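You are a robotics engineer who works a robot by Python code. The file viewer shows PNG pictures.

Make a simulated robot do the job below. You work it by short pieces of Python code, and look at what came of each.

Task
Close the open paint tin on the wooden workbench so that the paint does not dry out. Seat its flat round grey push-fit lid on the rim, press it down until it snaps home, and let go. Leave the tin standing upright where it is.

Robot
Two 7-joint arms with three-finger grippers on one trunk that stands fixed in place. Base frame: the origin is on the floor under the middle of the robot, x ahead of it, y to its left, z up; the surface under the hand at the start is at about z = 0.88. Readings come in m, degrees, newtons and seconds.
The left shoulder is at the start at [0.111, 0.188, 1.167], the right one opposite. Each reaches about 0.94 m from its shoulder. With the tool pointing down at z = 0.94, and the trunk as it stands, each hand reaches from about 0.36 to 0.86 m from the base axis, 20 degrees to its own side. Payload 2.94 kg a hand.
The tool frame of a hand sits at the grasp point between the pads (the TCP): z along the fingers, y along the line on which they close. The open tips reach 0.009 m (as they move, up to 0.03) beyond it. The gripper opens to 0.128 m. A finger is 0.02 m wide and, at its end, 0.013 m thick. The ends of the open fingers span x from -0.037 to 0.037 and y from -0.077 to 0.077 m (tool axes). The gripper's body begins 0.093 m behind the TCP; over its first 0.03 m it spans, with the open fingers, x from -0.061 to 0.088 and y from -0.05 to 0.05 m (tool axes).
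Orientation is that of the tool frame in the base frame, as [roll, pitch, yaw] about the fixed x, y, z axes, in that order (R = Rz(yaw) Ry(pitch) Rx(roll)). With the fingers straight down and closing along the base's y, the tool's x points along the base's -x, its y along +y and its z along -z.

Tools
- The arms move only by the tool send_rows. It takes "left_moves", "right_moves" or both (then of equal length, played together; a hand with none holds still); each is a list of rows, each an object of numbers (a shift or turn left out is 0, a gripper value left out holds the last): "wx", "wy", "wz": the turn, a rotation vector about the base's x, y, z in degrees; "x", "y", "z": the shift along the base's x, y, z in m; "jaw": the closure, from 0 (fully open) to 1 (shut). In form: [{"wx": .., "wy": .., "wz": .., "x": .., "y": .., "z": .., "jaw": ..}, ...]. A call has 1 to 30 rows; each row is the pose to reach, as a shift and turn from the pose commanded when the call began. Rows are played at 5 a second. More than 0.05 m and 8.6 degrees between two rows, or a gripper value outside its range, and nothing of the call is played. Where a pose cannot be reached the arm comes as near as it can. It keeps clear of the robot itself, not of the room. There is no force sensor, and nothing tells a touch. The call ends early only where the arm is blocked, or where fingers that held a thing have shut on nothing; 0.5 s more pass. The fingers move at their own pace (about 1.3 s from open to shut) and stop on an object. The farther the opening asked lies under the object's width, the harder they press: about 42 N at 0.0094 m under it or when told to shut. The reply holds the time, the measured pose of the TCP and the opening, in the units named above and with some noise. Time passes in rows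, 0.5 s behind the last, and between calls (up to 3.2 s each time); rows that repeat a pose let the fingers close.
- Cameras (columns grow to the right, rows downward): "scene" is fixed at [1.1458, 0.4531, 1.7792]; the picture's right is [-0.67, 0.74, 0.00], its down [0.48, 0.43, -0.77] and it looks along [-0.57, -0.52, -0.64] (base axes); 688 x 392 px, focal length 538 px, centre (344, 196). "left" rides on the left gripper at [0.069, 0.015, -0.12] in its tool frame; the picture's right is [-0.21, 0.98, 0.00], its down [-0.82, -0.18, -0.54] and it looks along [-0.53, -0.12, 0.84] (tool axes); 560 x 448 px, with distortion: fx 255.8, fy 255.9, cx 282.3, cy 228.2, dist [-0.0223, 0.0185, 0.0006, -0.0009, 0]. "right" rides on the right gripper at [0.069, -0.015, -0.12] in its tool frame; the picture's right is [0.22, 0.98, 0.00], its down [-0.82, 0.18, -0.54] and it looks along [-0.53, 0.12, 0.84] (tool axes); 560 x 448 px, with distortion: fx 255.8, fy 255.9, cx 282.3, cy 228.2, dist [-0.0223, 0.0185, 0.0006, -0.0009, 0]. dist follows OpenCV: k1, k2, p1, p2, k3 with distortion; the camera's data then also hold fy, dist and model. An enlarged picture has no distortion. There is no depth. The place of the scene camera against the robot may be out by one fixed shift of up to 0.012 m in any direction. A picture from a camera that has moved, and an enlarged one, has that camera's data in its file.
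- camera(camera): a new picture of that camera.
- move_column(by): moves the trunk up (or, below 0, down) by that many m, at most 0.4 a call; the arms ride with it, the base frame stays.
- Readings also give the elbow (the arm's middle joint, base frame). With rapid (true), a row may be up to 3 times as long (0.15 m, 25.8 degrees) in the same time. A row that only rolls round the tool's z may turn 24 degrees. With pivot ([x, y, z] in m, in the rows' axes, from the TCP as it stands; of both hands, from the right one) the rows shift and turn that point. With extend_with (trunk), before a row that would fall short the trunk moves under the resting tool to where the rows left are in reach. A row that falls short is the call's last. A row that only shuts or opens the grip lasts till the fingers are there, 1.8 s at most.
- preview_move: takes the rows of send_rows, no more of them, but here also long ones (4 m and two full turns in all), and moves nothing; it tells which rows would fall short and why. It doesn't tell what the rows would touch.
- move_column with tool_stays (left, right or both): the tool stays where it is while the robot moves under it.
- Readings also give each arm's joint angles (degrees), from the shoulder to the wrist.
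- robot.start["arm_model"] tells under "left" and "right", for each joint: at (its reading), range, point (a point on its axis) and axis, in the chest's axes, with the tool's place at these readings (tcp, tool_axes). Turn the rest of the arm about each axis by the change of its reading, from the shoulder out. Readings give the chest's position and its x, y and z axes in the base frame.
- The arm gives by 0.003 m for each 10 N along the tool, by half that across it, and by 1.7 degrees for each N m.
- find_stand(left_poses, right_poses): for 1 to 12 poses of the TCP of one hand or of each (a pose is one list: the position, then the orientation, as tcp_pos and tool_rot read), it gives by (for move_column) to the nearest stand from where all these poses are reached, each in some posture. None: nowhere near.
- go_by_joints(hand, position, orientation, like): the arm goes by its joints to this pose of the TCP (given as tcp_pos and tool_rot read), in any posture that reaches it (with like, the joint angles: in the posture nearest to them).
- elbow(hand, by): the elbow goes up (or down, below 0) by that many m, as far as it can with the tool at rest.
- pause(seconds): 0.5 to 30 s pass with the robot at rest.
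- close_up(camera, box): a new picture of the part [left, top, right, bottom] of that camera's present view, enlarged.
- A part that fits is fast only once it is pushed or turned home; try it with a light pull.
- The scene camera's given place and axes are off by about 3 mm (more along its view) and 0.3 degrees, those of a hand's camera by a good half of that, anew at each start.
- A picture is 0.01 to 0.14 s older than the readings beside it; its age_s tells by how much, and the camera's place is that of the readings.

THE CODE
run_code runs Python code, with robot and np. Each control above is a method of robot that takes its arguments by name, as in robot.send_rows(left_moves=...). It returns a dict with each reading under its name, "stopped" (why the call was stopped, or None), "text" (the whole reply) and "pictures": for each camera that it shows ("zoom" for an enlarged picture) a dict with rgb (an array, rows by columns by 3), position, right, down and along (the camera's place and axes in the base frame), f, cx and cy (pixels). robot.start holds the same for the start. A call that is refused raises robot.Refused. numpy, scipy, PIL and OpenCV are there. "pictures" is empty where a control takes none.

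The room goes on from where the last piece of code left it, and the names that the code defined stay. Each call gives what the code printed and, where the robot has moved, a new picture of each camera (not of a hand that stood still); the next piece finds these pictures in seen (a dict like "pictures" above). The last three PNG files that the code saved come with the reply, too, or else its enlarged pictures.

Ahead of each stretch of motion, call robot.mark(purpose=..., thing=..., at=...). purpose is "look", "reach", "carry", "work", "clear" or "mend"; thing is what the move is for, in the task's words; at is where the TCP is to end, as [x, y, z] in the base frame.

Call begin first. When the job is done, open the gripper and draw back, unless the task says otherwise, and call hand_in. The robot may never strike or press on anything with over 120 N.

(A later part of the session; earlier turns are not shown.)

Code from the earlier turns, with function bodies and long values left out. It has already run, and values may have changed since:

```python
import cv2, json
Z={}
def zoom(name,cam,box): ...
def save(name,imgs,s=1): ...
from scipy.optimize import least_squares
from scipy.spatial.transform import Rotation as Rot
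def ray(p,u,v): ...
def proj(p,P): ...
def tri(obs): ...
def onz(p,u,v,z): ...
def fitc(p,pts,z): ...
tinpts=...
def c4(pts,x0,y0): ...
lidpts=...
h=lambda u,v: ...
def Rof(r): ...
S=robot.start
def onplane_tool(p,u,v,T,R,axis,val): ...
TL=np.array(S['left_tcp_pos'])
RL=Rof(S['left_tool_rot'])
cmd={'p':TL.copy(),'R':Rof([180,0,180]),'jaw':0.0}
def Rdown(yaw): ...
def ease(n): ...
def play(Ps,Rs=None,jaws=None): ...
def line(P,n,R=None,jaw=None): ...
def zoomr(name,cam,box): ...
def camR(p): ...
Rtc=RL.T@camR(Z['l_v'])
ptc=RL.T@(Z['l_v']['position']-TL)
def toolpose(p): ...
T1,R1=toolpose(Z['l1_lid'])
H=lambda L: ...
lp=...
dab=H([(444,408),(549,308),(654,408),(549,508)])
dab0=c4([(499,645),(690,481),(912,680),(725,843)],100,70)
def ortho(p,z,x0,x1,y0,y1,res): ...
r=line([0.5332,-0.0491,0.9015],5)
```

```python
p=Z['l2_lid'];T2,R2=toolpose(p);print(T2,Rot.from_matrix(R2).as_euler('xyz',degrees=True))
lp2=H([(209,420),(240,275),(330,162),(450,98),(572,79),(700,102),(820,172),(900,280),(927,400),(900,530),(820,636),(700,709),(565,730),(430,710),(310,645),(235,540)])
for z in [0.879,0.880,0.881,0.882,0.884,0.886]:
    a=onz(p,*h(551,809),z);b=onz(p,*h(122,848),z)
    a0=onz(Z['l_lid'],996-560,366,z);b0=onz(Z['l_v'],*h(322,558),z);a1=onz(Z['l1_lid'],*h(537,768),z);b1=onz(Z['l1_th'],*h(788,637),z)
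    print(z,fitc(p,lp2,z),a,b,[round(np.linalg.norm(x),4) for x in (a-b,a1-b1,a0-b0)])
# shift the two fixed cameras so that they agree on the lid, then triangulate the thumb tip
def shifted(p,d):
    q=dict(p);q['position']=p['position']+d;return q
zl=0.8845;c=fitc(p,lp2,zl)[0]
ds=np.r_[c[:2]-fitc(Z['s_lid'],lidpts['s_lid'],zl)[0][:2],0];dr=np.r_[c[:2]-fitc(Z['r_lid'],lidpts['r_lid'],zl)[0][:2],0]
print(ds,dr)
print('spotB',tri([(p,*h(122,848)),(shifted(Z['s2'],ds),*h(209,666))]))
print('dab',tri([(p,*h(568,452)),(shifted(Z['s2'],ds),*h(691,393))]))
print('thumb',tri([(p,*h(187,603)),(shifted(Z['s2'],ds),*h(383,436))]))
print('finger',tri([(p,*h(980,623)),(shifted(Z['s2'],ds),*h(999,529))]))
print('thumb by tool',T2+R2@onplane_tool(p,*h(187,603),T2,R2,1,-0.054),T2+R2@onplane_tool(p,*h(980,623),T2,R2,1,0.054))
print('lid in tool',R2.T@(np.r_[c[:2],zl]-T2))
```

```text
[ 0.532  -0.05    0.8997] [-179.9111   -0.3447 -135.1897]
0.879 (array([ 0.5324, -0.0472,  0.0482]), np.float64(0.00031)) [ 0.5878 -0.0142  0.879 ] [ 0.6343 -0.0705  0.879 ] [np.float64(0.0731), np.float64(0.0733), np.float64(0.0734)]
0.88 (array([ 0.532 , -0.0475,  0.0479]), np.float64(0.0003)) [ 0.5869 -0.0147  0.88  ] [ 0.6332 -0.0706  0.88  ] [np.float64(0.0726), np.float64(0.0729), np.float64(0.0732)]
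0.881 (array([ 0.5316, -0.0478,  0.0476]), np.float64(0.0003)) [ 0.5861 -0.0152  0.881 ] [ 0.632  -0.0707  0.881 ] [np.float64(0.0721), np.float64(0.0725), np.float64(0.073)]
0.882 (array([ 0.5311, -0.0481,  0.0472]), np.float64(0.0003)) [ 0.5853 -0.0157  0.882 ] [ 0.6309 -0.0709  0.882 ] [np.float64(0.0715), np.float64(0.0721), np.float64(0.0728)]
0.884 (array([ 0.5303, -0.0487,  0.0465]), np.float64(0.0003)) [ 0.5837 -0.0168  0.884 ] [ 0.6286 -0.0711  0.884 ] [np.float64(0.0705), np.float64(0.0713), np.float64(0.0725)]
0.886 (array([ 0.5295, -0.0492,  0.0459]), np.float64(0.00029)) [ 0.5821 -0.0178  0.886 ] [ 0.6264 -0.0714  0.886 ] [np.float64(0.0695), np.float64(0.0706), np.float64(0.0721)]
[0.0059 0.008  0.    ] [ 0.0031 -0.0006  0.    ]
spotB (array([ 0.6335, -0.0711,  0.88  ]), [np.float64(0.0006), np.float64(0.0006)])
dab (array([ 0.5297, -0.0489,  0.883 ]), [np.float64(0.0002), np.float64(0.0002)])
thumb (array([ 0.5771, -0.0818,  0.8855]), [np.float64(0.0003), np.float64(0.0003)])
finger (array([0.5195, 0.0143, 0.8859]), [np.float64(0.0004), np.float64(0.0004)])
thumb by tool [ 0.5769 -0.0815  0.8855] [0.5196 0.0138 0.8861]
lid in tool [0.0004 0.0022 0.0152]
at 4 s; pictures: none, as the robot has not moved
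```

```python
P=[0.5332,-0.0491,0.902]
r=play([P]*3,jaws=[0.26,0.31,0.36])
zoomr('l3_lid','left',[165,105,405,297]);zoomr('s3','scene',[306,240,420,305]);zoomr('r3','right',[330,160,440,250])
save('a.png',[Z['l3_lid']['rgb']],2);save('b.png',[Z['s3']['rgb']],2);save('c.png',[Z['r3']['rgb']],2)
```

```text
cmd [ 0.5332 -0.0491  0.902 ] 0.36 stopped None
time_s: 6.0
left_tcp_pos: [0.5327, -0.0497, 0.9028]
left_tool_rot: [180.0, -0.1, -135.1]
left_gripper_width: 0.0958
left_joint angles: [121.2, 45.7, -84.3, 103.3, -86.2, 81.0, -51.3]
left_elbow: [0.4655, 0.2761, 1.1917]
right_tcp_pos: [0.412, -0.2621, 1.1775]
right_tool_rot: [180.0, 0.0, 180.0]
right_gripper_width: 0.1278
right_joint angles: [37.3, 128.9, 22.1, 115.7, -45.8, 94.7, -136.2]
right_elbow: [0.1573, -0.4755, 1.3669]
left joints allow a turn about the tool's z of: [120.0, -90.0]
trunk travel left (down, up): [-0.361, 0.186]
chest position: [0.0638, -0.001, 1.1524]
chest axes: [[0.8529, 0.0, -0.5221], [0.0, 1.0, 0.0], [0.5221, 0.0, 0.8529]]
l3_lid [ 0.4721 -0.0886  1.0226] [ 0.4539  0.2892 -0.8429] {}
s3 [1.1458 0.4531 1.7792] [-0.5654 -0.5161 -0.6433] {}
r3 [ 0.3432 -0.2778  1.2978] [ 0.5266  0.1161 -0.8422] {}
at 6 s; pictures: scene, left, a.png, b.png, c.png
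```

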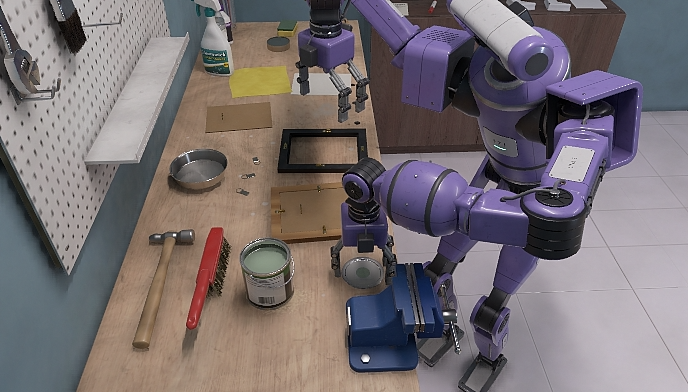

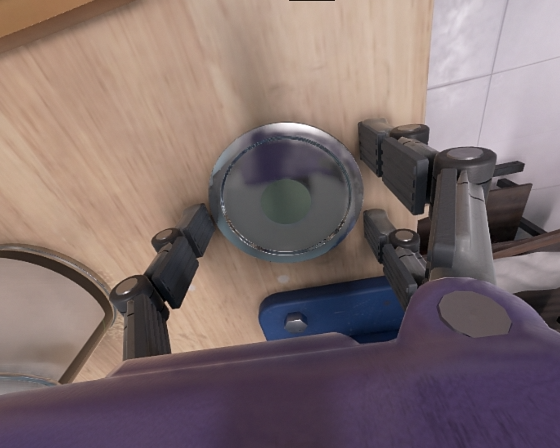

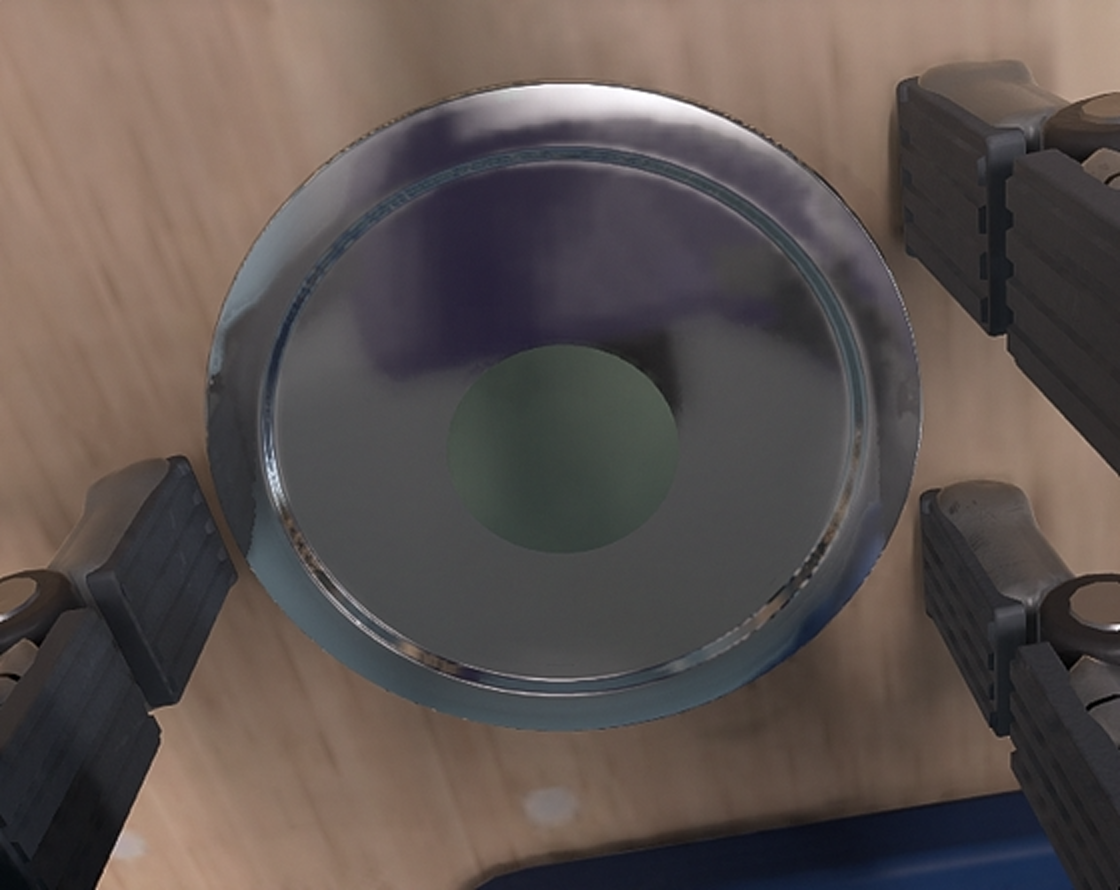

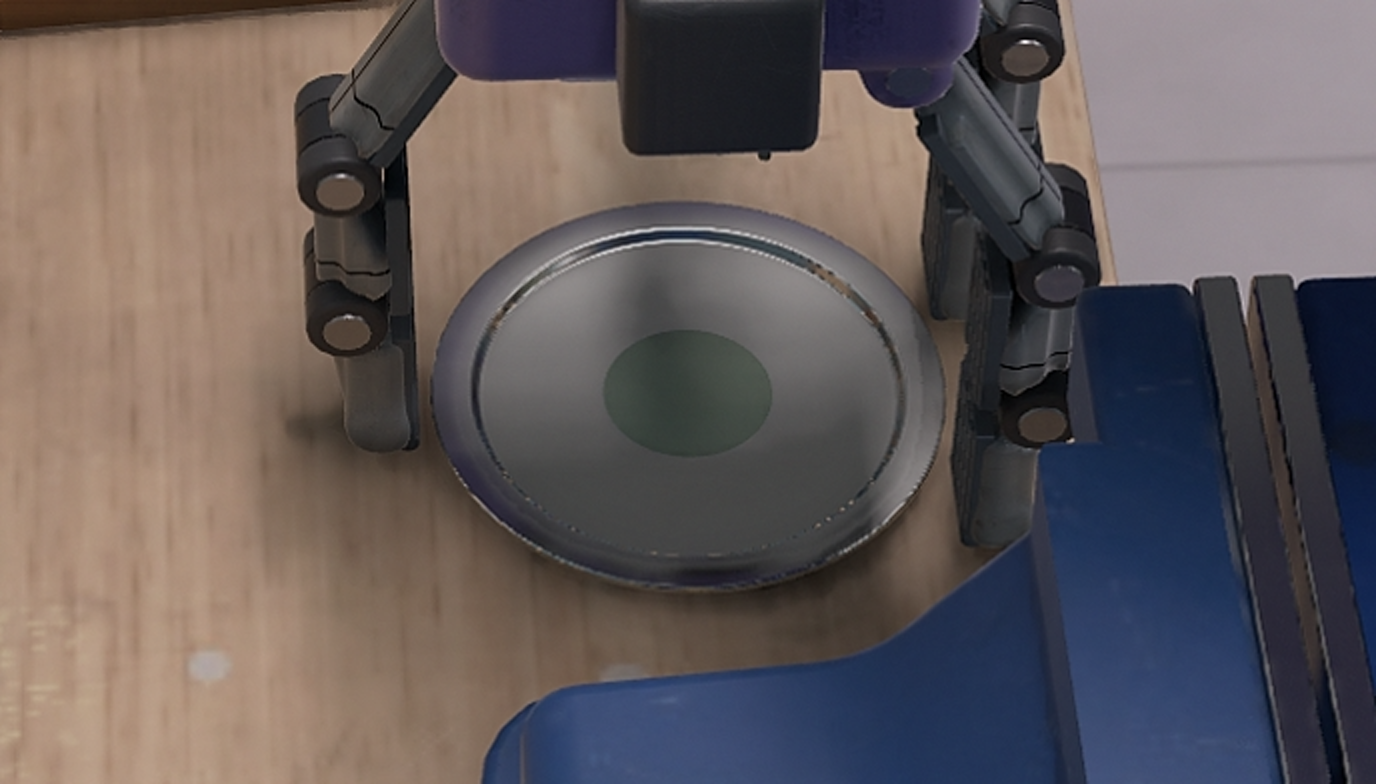

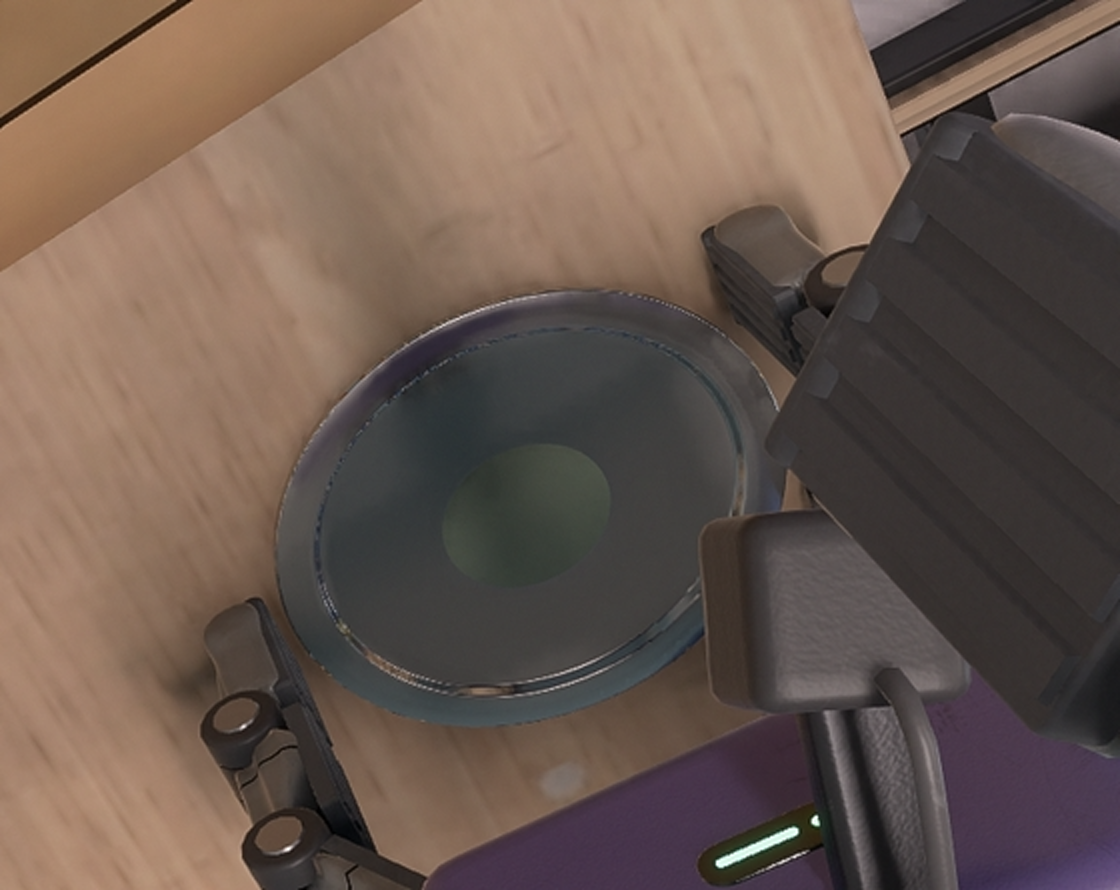

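```python
robot.mark(purpose='carry',thing='lid',at=[0.704,-0.163,1.012])
r=line([0.5342,-0.0498,0.93],4)
zoomr('l4_lid','left',[165,105,405,297]);zoomr('s4','scene',[306,230,420,295])
save('a.png',[Z['l4_lid']['rgb']],2);save('b.png',[Z['s4']['rgb']],2)
```

```text
cmd [ 0.5342 -0.0498  0.93  ] 0.36 stopped None
time_s: 7.2
left_tcp_pos: [0.5335, -0.051, 0.9315]
left_tool_rot: [179.9, -0.1, -135.1]
left_gripper_width: 0.0958
left_joint angles: [120.7, 45.9, -79.8, 103.1, -85.4, 85.4, -51.6]
left_elbow: [0.4659, 0.2767, 1.1922]
right_tcp_pos: [0.4121, -0.2621, 1.1771]
right_tool_rot: [180.0, 0.0, 180.0]
right_gripper_width: 0.1278
right_joint angles: [37.1, 128.8, 22.0, 115.9, -45.9, 94.4, -136.1]
right_elbow: [0.1551, -0.4755, 1.367]
left joints allow a turn about the tool's z of: [120.0, -80.0]
trunk travel left (down, up): [-0.361, 0.186]
chest position: [0.0628, 0.0001, 1.1544]
chest axes: [[0.8538, 0.0, -0.5205], [0.0, 1.0, 0.0], [0.5205, 0.0, 0.8538]]
l4_lid [ 0.4748 -0.0883  1.052 ] [ 0.4531  0.2901 -0.8429] {}
s4 [1.1458 0.4531 1.7792] [-0.5654 -0.5161 -0.6433] {}
at 7 s; pictures: scene, left, a.png, b.png
```

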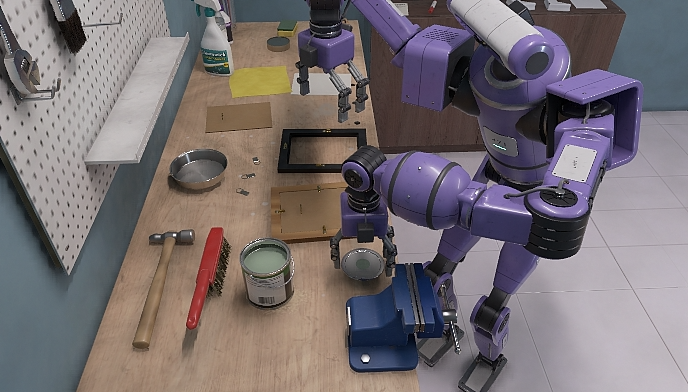

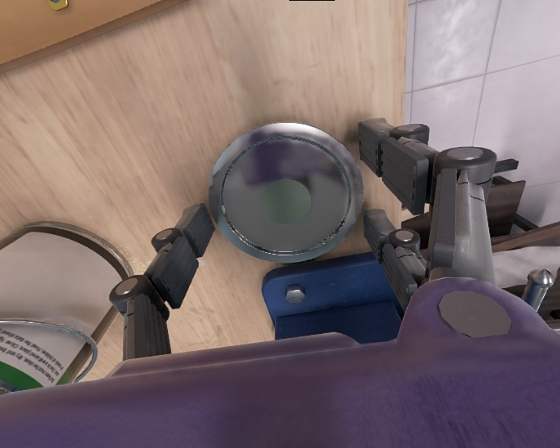

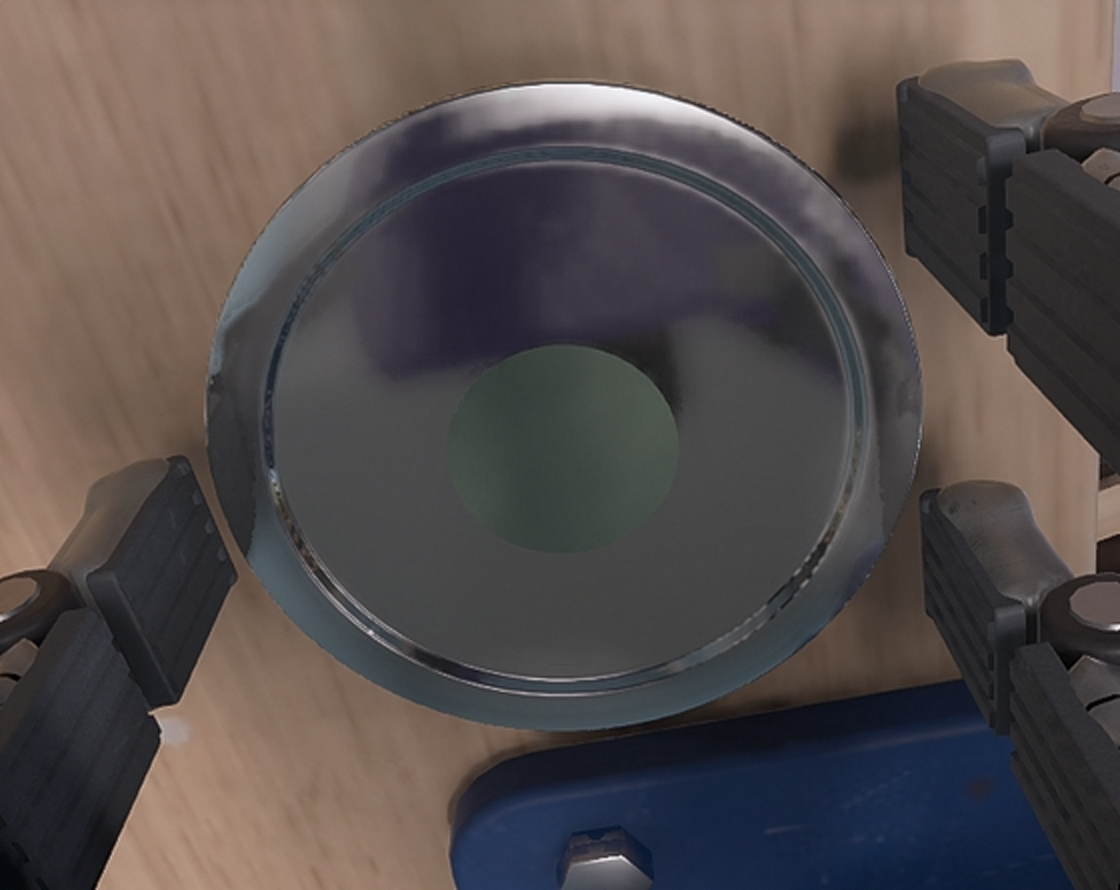

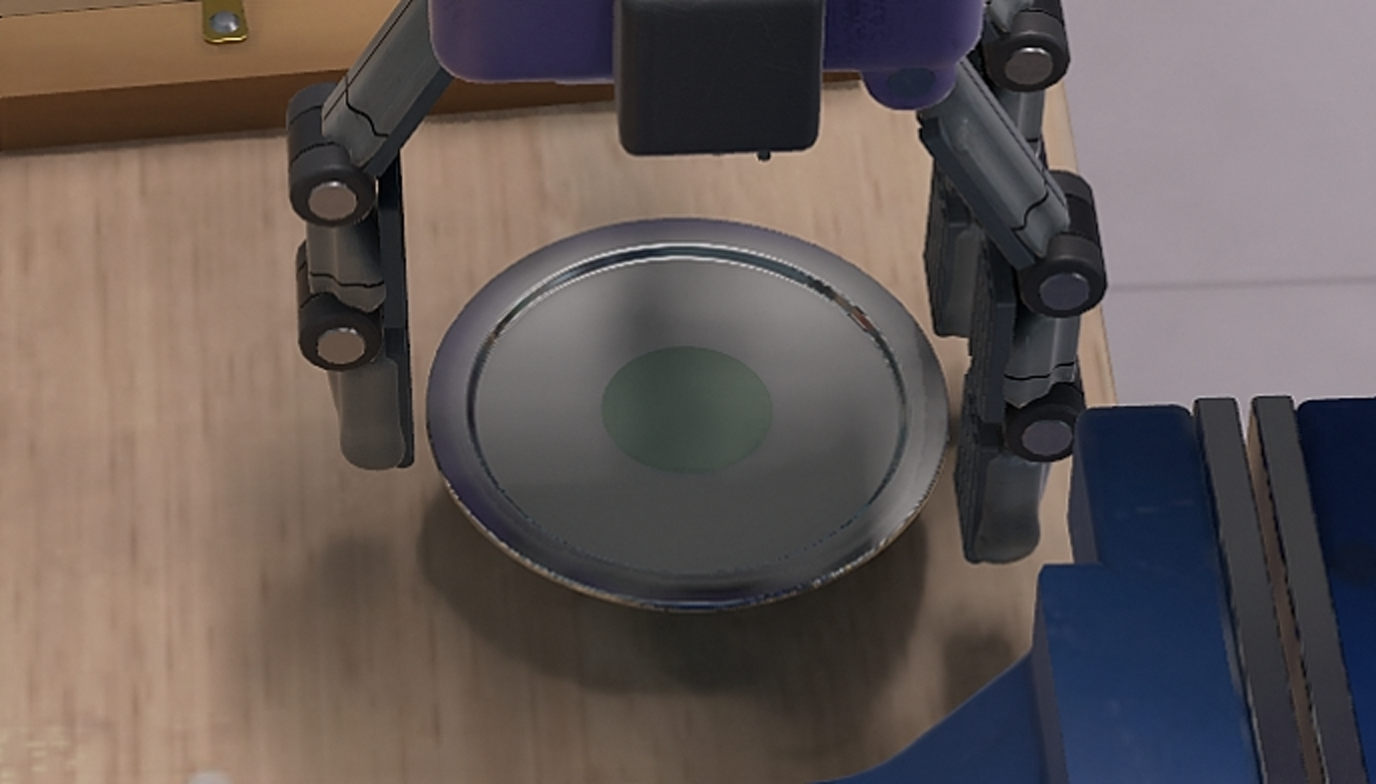

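```python
def bez(C,s):
    C=[np.array(c,float) for c in C]
    while len(C)>1: C=[a+(b-a)*s for a,b in zip(C[:-1],C[1:])]
    return C[0]
P0=cmd['p'].copy();P3=np.array([0.7045,-0.1625,1.034])
C=[P0,P0+[0.005,-0.003,0.13],P3+[-0.03,0.02,0.05],P3]
Ps=[bez(C,s) for s in ease(13)]
print(np.array(Ps),np.linalg.norm(np.diff([P0]+Ps,axis=0),axis=1).max())
r=play(Ps)
zoomr('l5','left',[165,90,405,282]);zoomr('s5','scene',[210,222,324,287]);zoomr('r5','right',[253,268,353,348])
save('a.png',[Z['l5']['rgb']],2);save('b.png',[Z['s5']['rgb']],2);save('c.png',[Z['r5']['rgb']],2)
```

```text
[[ 0.5346 -0.05    0.9365]
 [ 0.5367 -0.0514  0.9536]
 [ 0.5428 -0.0554  0.977 ]
 [ 0.5548 -0.0633  1.0022]
 [ 0.5733 -0.0755  1.0252]
 [ 0.5969 -0.0911  1.0431]
 [ 0.6233 -0.1086  1.0541]
 [ 0.6489 -0.1256  1.0582]
 [ 0.6708 -0.1401  1.0562]
 [ 0.6871 -0.151   1.0501]
 [ 0.6975 -0.1579  1.0426]
 [ 0.7029 -0.1614  1.0365]
 [ 0.7045 -0.1625  1.034 ]] 0.033554659488426376
cmd [ 0.7045 -0.1625  1.034 ] 0.36 stopped None
time_s: 9.6
left_tcp_pos: [0.6409, -0.1198, 1.0597]
left_tool_rot: [180.0, -0.1, -135.1]
left_gripper_width: 0.0964
left_joint angles: [122.3, 25.1, -53.5, 64.0, -98.4, 110.5, -70.9]
left_elbow: [0.4751, 0.1485, 1.1831]
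left hand out of reach, approached as far as the arm can: row 8 (row 8: the arm would meet the robot's body; short by 0.011 m and 0.0 degrees)
right_tcp_pos: [0.4118, -0.2619, 1.1776]
right_tool_rot: [180.0, 0.0, 180.0]
right_gripper_width: 0.1278
right_joint angles: [37.1, 128.8, 22.0, 115.9, -45.9, 94.5, -136.2]
right_elbow: [0.154, -0.478, 1.3672]
left joints allow a turn about the tool's z of: [50.0, -240.0]
trunk travel left (down, up): [-0.361, 0.186]
chest position: [0.0626, 0.0004, 1.1541]
chest axes: [[0.8538, -0.0002, -0.5206], [0.0001, 1.0, -0.0002], [0.5206, 0.0002, 0.8538]]
l5 [ 0.5801 -0.1587  1.1792] [ 0.4565  0.2893 -0.8415] {}
s5 [1.1458 0.4531 1.7792] [-0.5654 -0.5161 -0.6433] {}
r5 [ 0.343  -0.2776  1.298 ] [ 0.5266  0.1155 -0.8423] {}
at 10 s; pictures: scene, left, a.png, b.png, c.png
```

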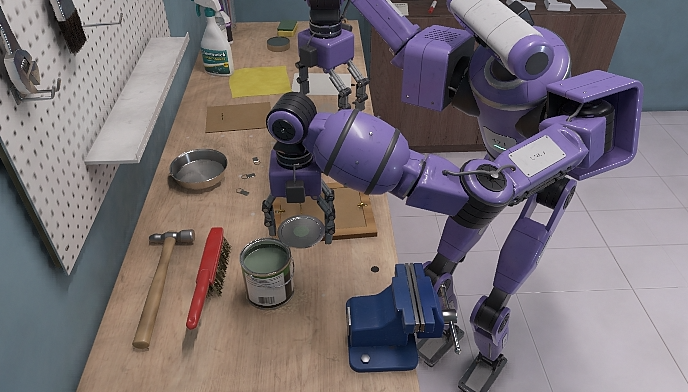

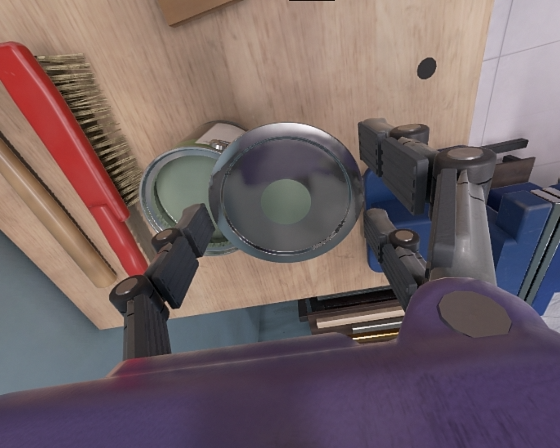

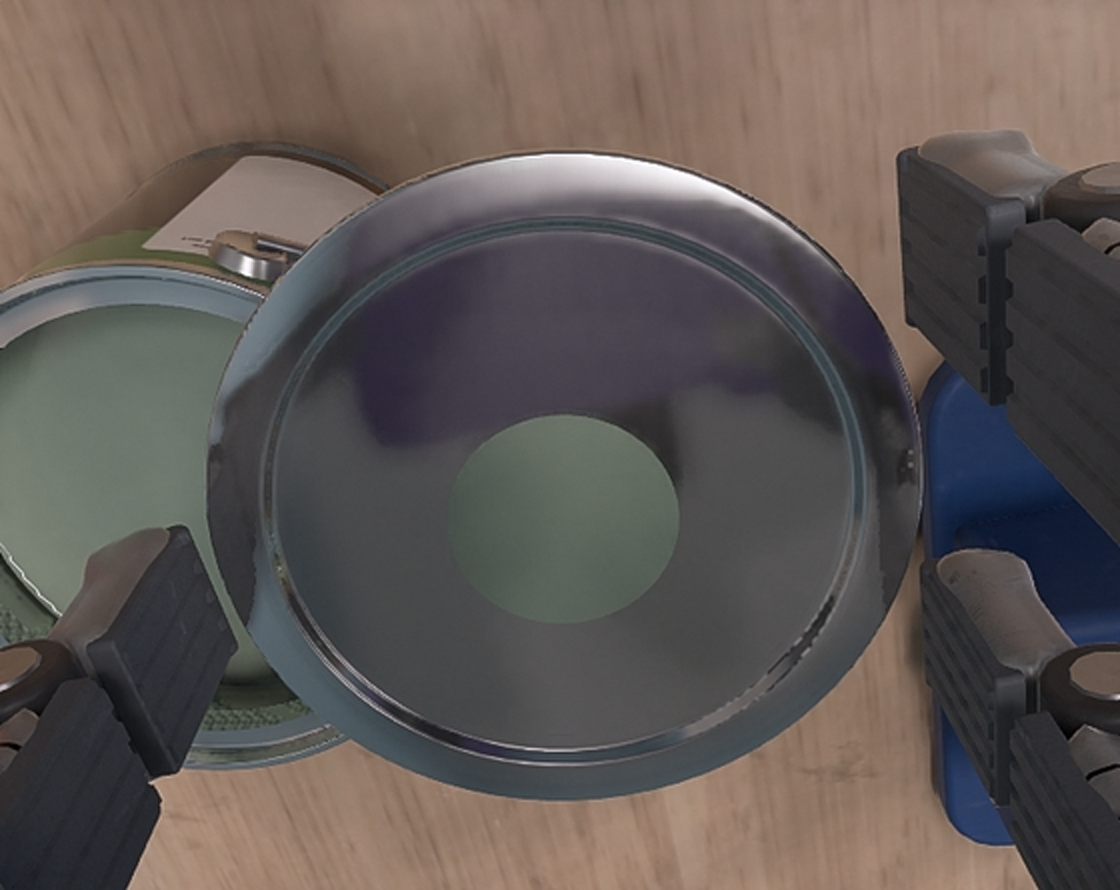

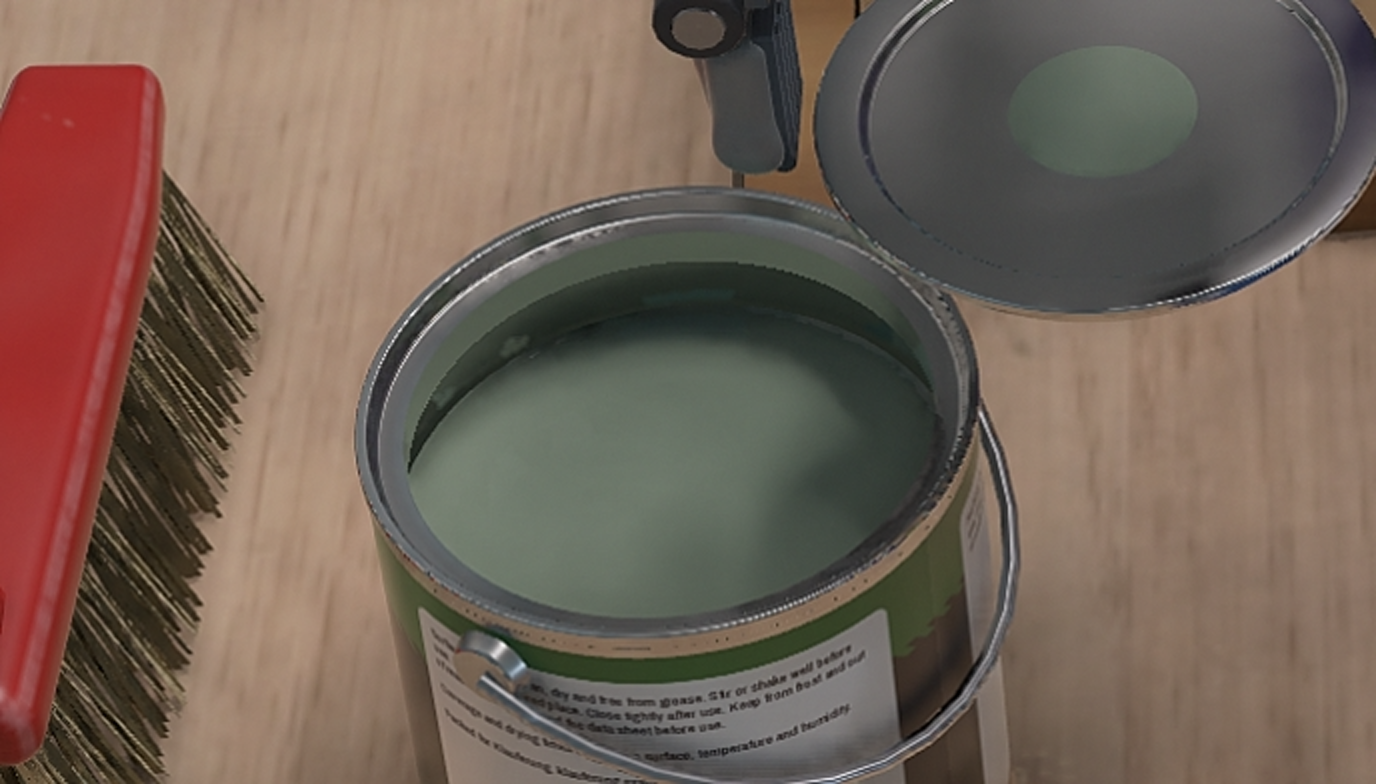

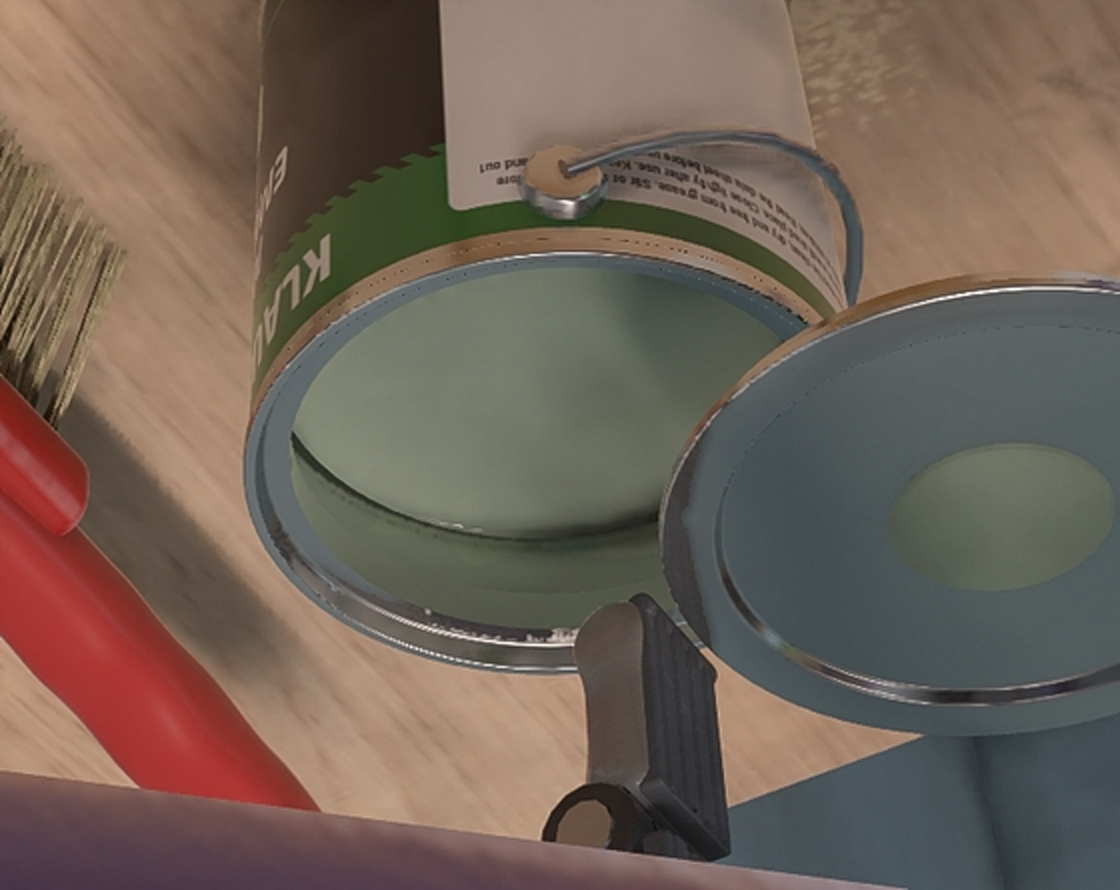

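```python
cmd['p']=np.array(r['left_tcp_pos'])+[0.0005,0.0005,-0.001]
def prev(Ps,**k):
    rows=[dict(zip('xyz',(np.array(P)-cmd['p']).tolist()),**k) for P in Ps]
    t=robot.preview_move(left_moves=rows)['text'];print(t);return t
prev([[0.7045,-0.1625,1.034],[0.7045,-0.1625,1.01]])
prev([[0.7045,-0.1625,1.028],[0.7045,-0.1625,1.01],[0.7045,-0.1625,1.035],[0.7045,-0.1625,0.995],[0.7045,-0.1625,1.05],[0.6,-0.08,1.1]])
prev([cmd['p']+(np.array([0.7045,-0.1625,1.028])-cmd['p'])*s for s in ease(6)])
zoomr('l5t','left',[125,130,265,270])
save('a.png',[Z['l5t']['rgb']],2)
```

```text
left hand would fall short: row 1 (row 1: the arm would meet the robot's body; short by 0.05 m and 0.0 degrees; another posture of the arm reaches the last pose; with extend_with the robot looks for a place from which the rows are in reach)
left hand would fall short: row 1, 2, 3, 5 (row 1: the arm would meet the robot's body; short by 0.041 m and 0.0 degrees; another posture of the arm reaches the last pose; with extend_with the robot looks for a place from which the rows are in reach)
left hand would fall short: row 4, 5, 6 (row 4: the arm would meet the robot's body; short by 0.017 m and 0.0 degrees; the last pose is in reach with the trunk moved by 0.05 m; with extend_with the robot looks for a place from which the rows are in reach)
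l5t [ 0.5801 -0.1587  1.1792] [ 0.4565  0.2893 -0.8415] {}
at 10 s; pictures: scene, a.png
```

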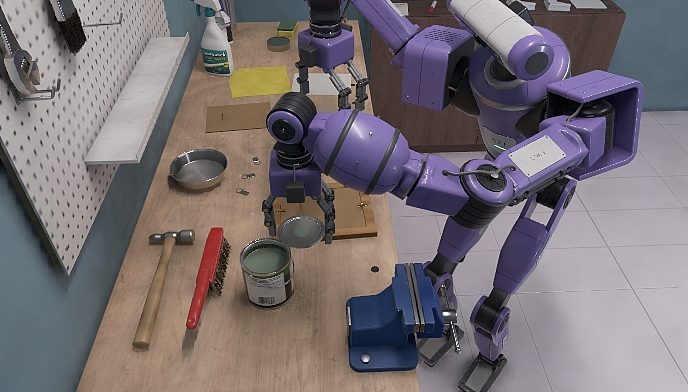

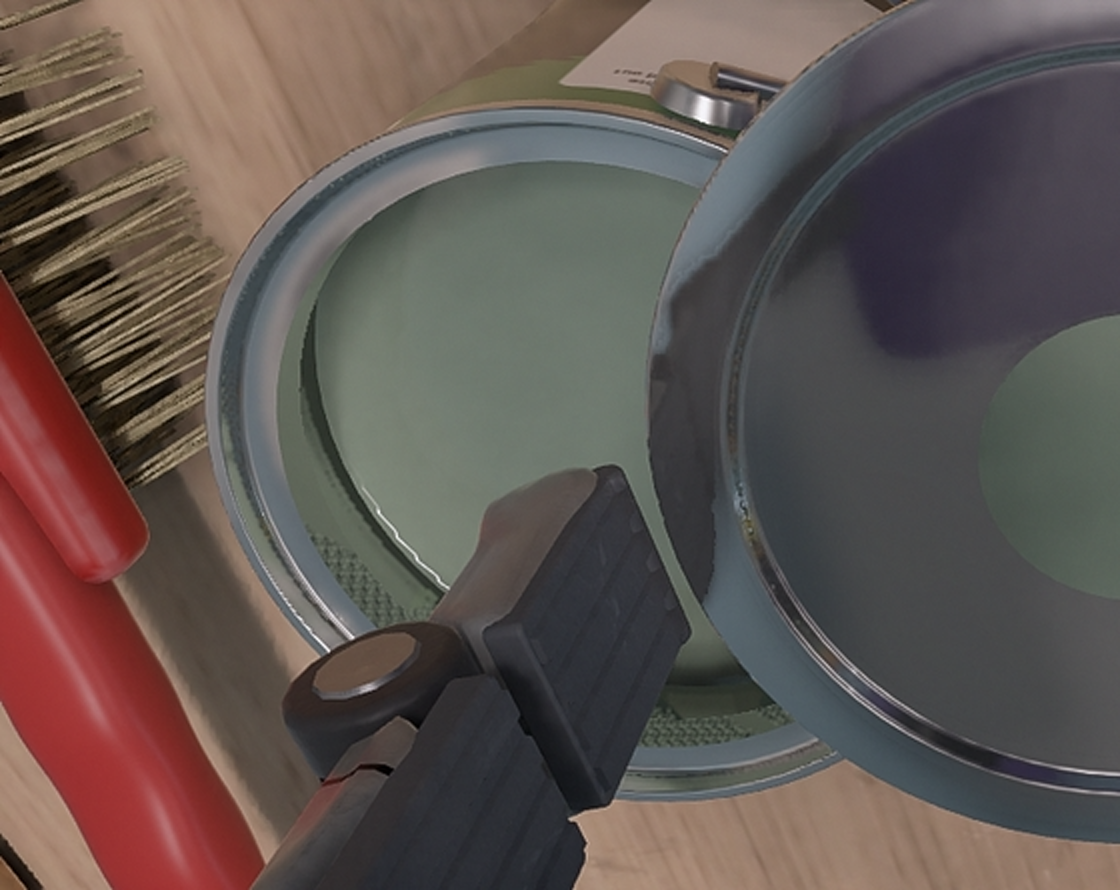

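```python
M=S['arm_model']['left']
def fk(q,cp,cA):
    Rm=np.eye(3);t=np.zeros(3);pts=[]
    for i in range(7):
        a=np.array(M['axis'][i]);pt=np.array(M['point'][i]);pts.append(Rm@pt+t)
        Ri=Rot.from_rotvec(a/np.linalg.norm(a)*np.radians(q[i]-M['at'][i])).as_matrix()
        t=t+Rm@(pt-Ri@pt);Rm=Rm@Ri
    A=np.array(cA).T
    return cp+A@(Rm@M['tcp']+t),A@Rm@np.array(M['tool_axes']).T,[cp+A@x for x in pts]
cp=np.array(r['chest position']);cA=r['chest axes'];q0=np.array(r['left_joint angles'])
o=fk(q0,cp,cA);print(o[0],o[2][3],o[2][5])
def ik(P,R,ez,q0):
    def f(q):
        p,Rm,pts=fk(q,cp,cA);return np.r_[(p-P)*10,Rot.from_matrix(Rm@R.T).as_rotvec(),(pts[3][2]-ez)]
    s=least_squares(f,q0);return s.x.round(1),round(s.cost,7),fk(s.x,cp,cA)[2][3]
for P in [r['left_tcp_pos'],[0.7045,-0.1625,1.01],[0.7045,-0.1625,1.04]]:
    for ez in [1.183,1.22,1.26,1.3]:
        print(P,ez,*ik(np.array(P),Rdown(45),ez,q0))
tp5=H([(205,410),(225,295),(290,195),(390,132),(520,107),(640,118),(720,146),(222,520),(260,590),(310,648),(620,799),(700,801),(780,787),(840,763)])
for z in [0.987,0.989,0.991,0.993]:
    print(z,fitc(Z['l5t'],tp5,z),fitc(Z['l_tin'],tinpts['l_tin'],z)[0],fitc(shifted(Z['s_tin'],ds),tinpts['s_tin'],z)[0],fitc(shifted(Z['r_tin'],dr),tinpts['r_tin'],z)[0])
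```

```text
[ 0.6396 -0.1203  1.0593] [0.4744 0.1512 1.184 ] [ 0.6396 -0.1203  1.2974]
[0.6409, -0.1198, 1.0597] 1.183 [122.2  24.9 -53.   63.7 -98.9 110.8 -71.1] 0.0 [0.4743 0.1503 1.183 ]
[0.6409, -0.1198, 1.0597] 1.22 [128.   28.5 -65.9  63.9 -87.4 103.1 -70.6] 0.0 [0.4714 0.1615 1.22  ]
[0.6409, -0.1198, 1.0597] 1.26 [135.   30.8 -79.9  64.  -75.6  95.1 -71.8] 0.0 [0.4632 0.1646 1.26  ]
[0.6409, -0.1198, 1.0597] 1.3 [142.6  31.1 -94.8  64.  -63.3  87.2 -74.8] 0.0 [0.4497 0.1583 1.3   ]
[0.7045, -0.1625, 1.01] 1.183 [ 125.9    8.2  -47.6   27.9 -114.2  103.3  -91. ] 0.0 [0.4473 0.0461 1.183 ]
[0.7045, -0.1625, 1.01] 1.22 [133.8  11.9 -84.7  28.2 -76.3  93.5 -90.1] 0.0 [0.4459 0.0526 1.22  ]
[0.7045, -0.1625, 1.01] 1.26 [ 145.2    7.2 -138.    27.9  -21.6   83.   -99.2] 0.0 [0.4244 0.0253 1.26  ]
[0.7045, -0.1625, 1.01] 1.3 [ 149.5    3.8 -157.7   31.6   -0.3   79.1 -104.5] 0.0004302 [0.411  0.0103 1.2756]
[0.7045, -0.1625, 1.04] 1.183 [ 126.6   -4.1   15.8   23.  -180.8  111.4 -104.5] 1.3e-06 [0.4251 0.0025 1.1841]
[0.7045, -0.1625, 1.04] 1.22 [133.    9.4 -66.6  23.  -93.6 100.3 -92.3] 0.0 [0.4401 0.0391 1.22  ]
[0.7045, -0.1625, 1.04] 1.26 [ 145.1    7.2 -132.9   22.9  -26.2   88.3  -99.2] 0.0 [0.4232 0.0231 1.26  ]
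[0.7045, -0.1625, 1.04] 1.3 [ 150.1    4.  -157.5   27.8   -0.4   83.6 -104.5] 0.0003482 [0.41   0.0109 1.2795]
0.987 (array([ 0.704 , -0.1611,  0.0521]), np.float64(0.0003)) [ 0.7074 -0.1651  0.0523] [ 0.7004 -0.1659  0.0518] [ 0.7066 -0.1606  0.0517]
0.989 (array([ 0.7027, -0.1611,  0.0515]), np.float64(0.0003)) [ 0.705  -0.1634  0.052 ] [ 0.7015 -0.1643  0.0517] [ 0.7043 -0.1613  0.0514]
0.991 (array([ 0.7015, -0.1611,  0.051 ]), np.float64(0.0003)) [ 0.7025 -0.1617  0.0516] [ 0.7027 -0.1628  0.0515] [ 0.7019 -0.1621  0.0511]
0.993 (array([ 0.7002, -0.1611,  0.0505]), np.float64(0.00029)) [ 0.7    -0.16    0.0513] [ 0.7038 -0.1612  0.0514] [ 0.6996 -0.1629  0.0507]
at 10 s; pictures: none, as the robot has not moved
```

```python
print(robot.find_stand(left_poses=[[0.704,-0.162,z,180,0,-135] for z in (0.99,1.01,1.03,1.045)])['text'])
robot.mark(purpose='carry',thing='lid',at=[0.704,-0.162,1.012])
r=robot.elbow(hand='left',by=0.06);print(r['text'])
cmd['p']=np.array(r['left_tcp_pos'])+[0.0005,0.0005,-0.001]
prev([cmd['p']+(np.array([0.7035,-0.1615,1.024])-cmd['p'])*s for s in ease(6)]+[[0.7035,-0.1615,z] for z in (1.01,1.035,0.995,1.04)]);
```

```text
by: None
time_s: 10.1
left_tcp_pos: [0.6411, -0.1197, 1.0592]
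left_tool_rot: [180.0, -0.1, -135.1]
left_gripper_width: 0.0964
left_joint angles: [122.2, 25.1, -53.5, 64.0, -98.3, 110.4, -70.8]
left_elbow: [0.4751, 0.1485, 1.1831]
left hand out of reach, approached as far as the arm can: row 1
right_tcp_pos: [0.4119, -0.262, 1.1776]
right_tool_rot: [180.0, 0.0, 180.0]
right_gripper_width: 0.1278
right_joint angles: [37.1, 128.8, 22.0, 115.9, -45.9, 94.5, -136.2]
right_elbow: [0.154, -0.478, 1.3672]
trunk travel left (down, up): [-0.361, 0.186]
chest position: [0.0627, 0.0002, 1.1541]
chest axes: [[0.8538, -0.0001, -0.5206], [0.0, 1.0, -0.0001], [0.5206, 0.0001, 0.8538]]
left hand would fall short: row 4, 6, 8, 10 (row 4: the arm would meet the robot's body; short by 0.008 m and 0.0 degrees; the last pose is in reach with the trunk moved by 0.05 m; with extend_with the robot looks for a place from which the rows are in reach)
at 10 s; pictures: scene
```

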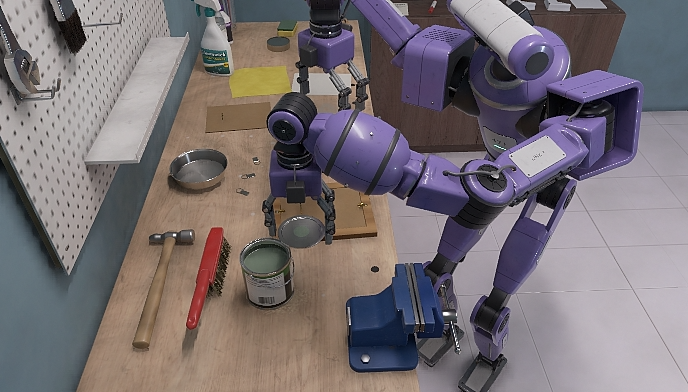

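```python
def prev2(Ps,yaws):
    rows=[dict(zip('xyz',(np.array(P)-cmd['p']).tolist()),wz=float(y)) for P,y in zip(Ps,yaws)]
    return robot.preview_move(left_moves=rows)['text']
G=np.array([0.7035,-0.1615,1.024])
for dy in [0,-15,-30,-45,20,45]:
    s=ease(8);Ps=[bez([cmd['p'],cmd['p']+[0.015,-0.01,-0.03],G],a) for a in s]
    ex=[[0.7035,-0.1615,z] for z in (1.01,1.035,0.995,1.04)]
    print(dy,prev2(Ps+ex,list(s*dy)+[dy]*4))
for z in (0.99,1.01,1.02,1.03,1.045):
    print(z,[robot.find_stand(left_poses=[[0.704,-0.162,z,180,0,yw]])['text'] for yw in (-135,180,-90)], robot.find_stand(right_poses=[[0.702,-0.162,z,180,0,180]])['text'])
```

```text
0 left hand would fall short: row 7, 8, 10, 12 (row 7: the arm would meet the robot's body; short by 0.013 m and 0.0 degrees; the last pose is in reach with the trunk moved by 0.05 m; with extend_with the robot looks for a place from which the rows are in reach)
-15 left hand would fall short: row 6, 8, 10, 12 (row 6: the arm would meet the robot's body; short by 0.006 m and 1.0 degrees; the last pose is in reach with the trunk moved by 0.05 m; with extend_with the robot looks for a place from which the rows are in reach)
-30 left hand would fall short: row 6, 8, 10, 12 (row 6: the arm would meet the robot's body; short by 0.007 m and 2.0 degrees; the last pose is in reach with the trunk moved by 0.05 m; with extend_with the robot looks for a place from which the rows are in reach)
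-45 left hand would fall short: row 6, 8, 10, 12 (row 6: the arm would meet the robot's body; short by 0.008 m and 4.0 degrees; the last pose is in reach with the trunk moved by 0.05 m; with extend_with the robot looks for a place from which the rows are in reach)
20 left hand would fall short: row 6, 8, 10, 12 (row 6: the arm would meet the robot's body; short by 0.008 m and 2.0 degrees; no clear posture reaches the last pose from here; it does with the tool turned by [-6.0, -14.0, 0.0] degrees about the base axes; with extend_with the robot looks for a place from which the rows are in reach)
45 left hand would fall short: row 6, 8, 10, 12 (row 6: the arm would meet the robot's body; short by 0.006 m and 3.0 degrees; the last pose is in reach with the trunk moved by 0.05 m; with extend_with the robot looks for a place from which the rows are in reach)
0.99 ['by: None', 'by: None', 'by: None'] by: None
1.01 ['by: None', 'by: None', 'by: None'] by: None
1.02 ['by: None', 'by: None', 'by: None'] by: None
1.03 ['by: None', 'by: None', 'by: None'] by: None
1.045 ['by: None', 'by: None', 'by: None'] by: None
at 10 s; pictures: scene
```

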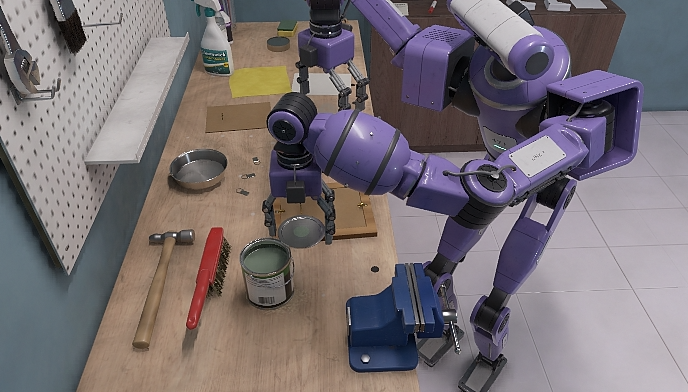

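```python
r=robot.move_column(by=0.05,tool_stays='left');print(r['text'])
cmd['p']=np.array(r['left_tcp_pos'])+[0.0005,0.0005,-0.001]
s=ease(8);Ps=[bez([cmd['p'],cmd['p']+[0.035,-0.023,-0.015],G],a) for a in s]
print(prev2(Ps+ex,[0]*12))
```

```text
time_s: 11.7
left_tcp_pos: [0.6393, -0.1227, 1.0585]
left_tool_rot: [179.9, -0.1, -135.1]
left_gripper_width: 0.0964
left_joint angles: [115.4, 23.8, -55.8, 63.9, -100.0, 105.9, -72.0]
left_elbow: [0.4685, 0.1516, 1.2105]
right_tcp_pos: [0.4119, -0.2625, 1.2272]
right_tool_rot: [180.0, 0.0, -179.9]
right_gripper_width: 0.1278
right_joint angles: [25.5, 127.4, 30.3, 113.9, -47.4, 95.4, -135.9]
right_elbow: [0.1551, -0.4783, 1.412]
trunk travel left (down, up): [-0.411, 0.136]
chest position: [0.0547, -0.0004, 1.2026]
chest axes: [[0.883, 0.0001, -0.4694], [0.0, 1.0, 0.0001], [0.4694, -0.0001, 0.883]]
left hand would fall short: row 7, 10, 12 (row 7: the arm would meet the robot's body; short by 0.01 m and 0.0 degrees; no clear posture reaches the last pose from here; it does with the tool turned by [-11.0, -11.0, 0.0] degrees about the base axes; with extend_with the robot looks for a place from which the rows are in reach)
at 12 s; pictures: scene, right
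```

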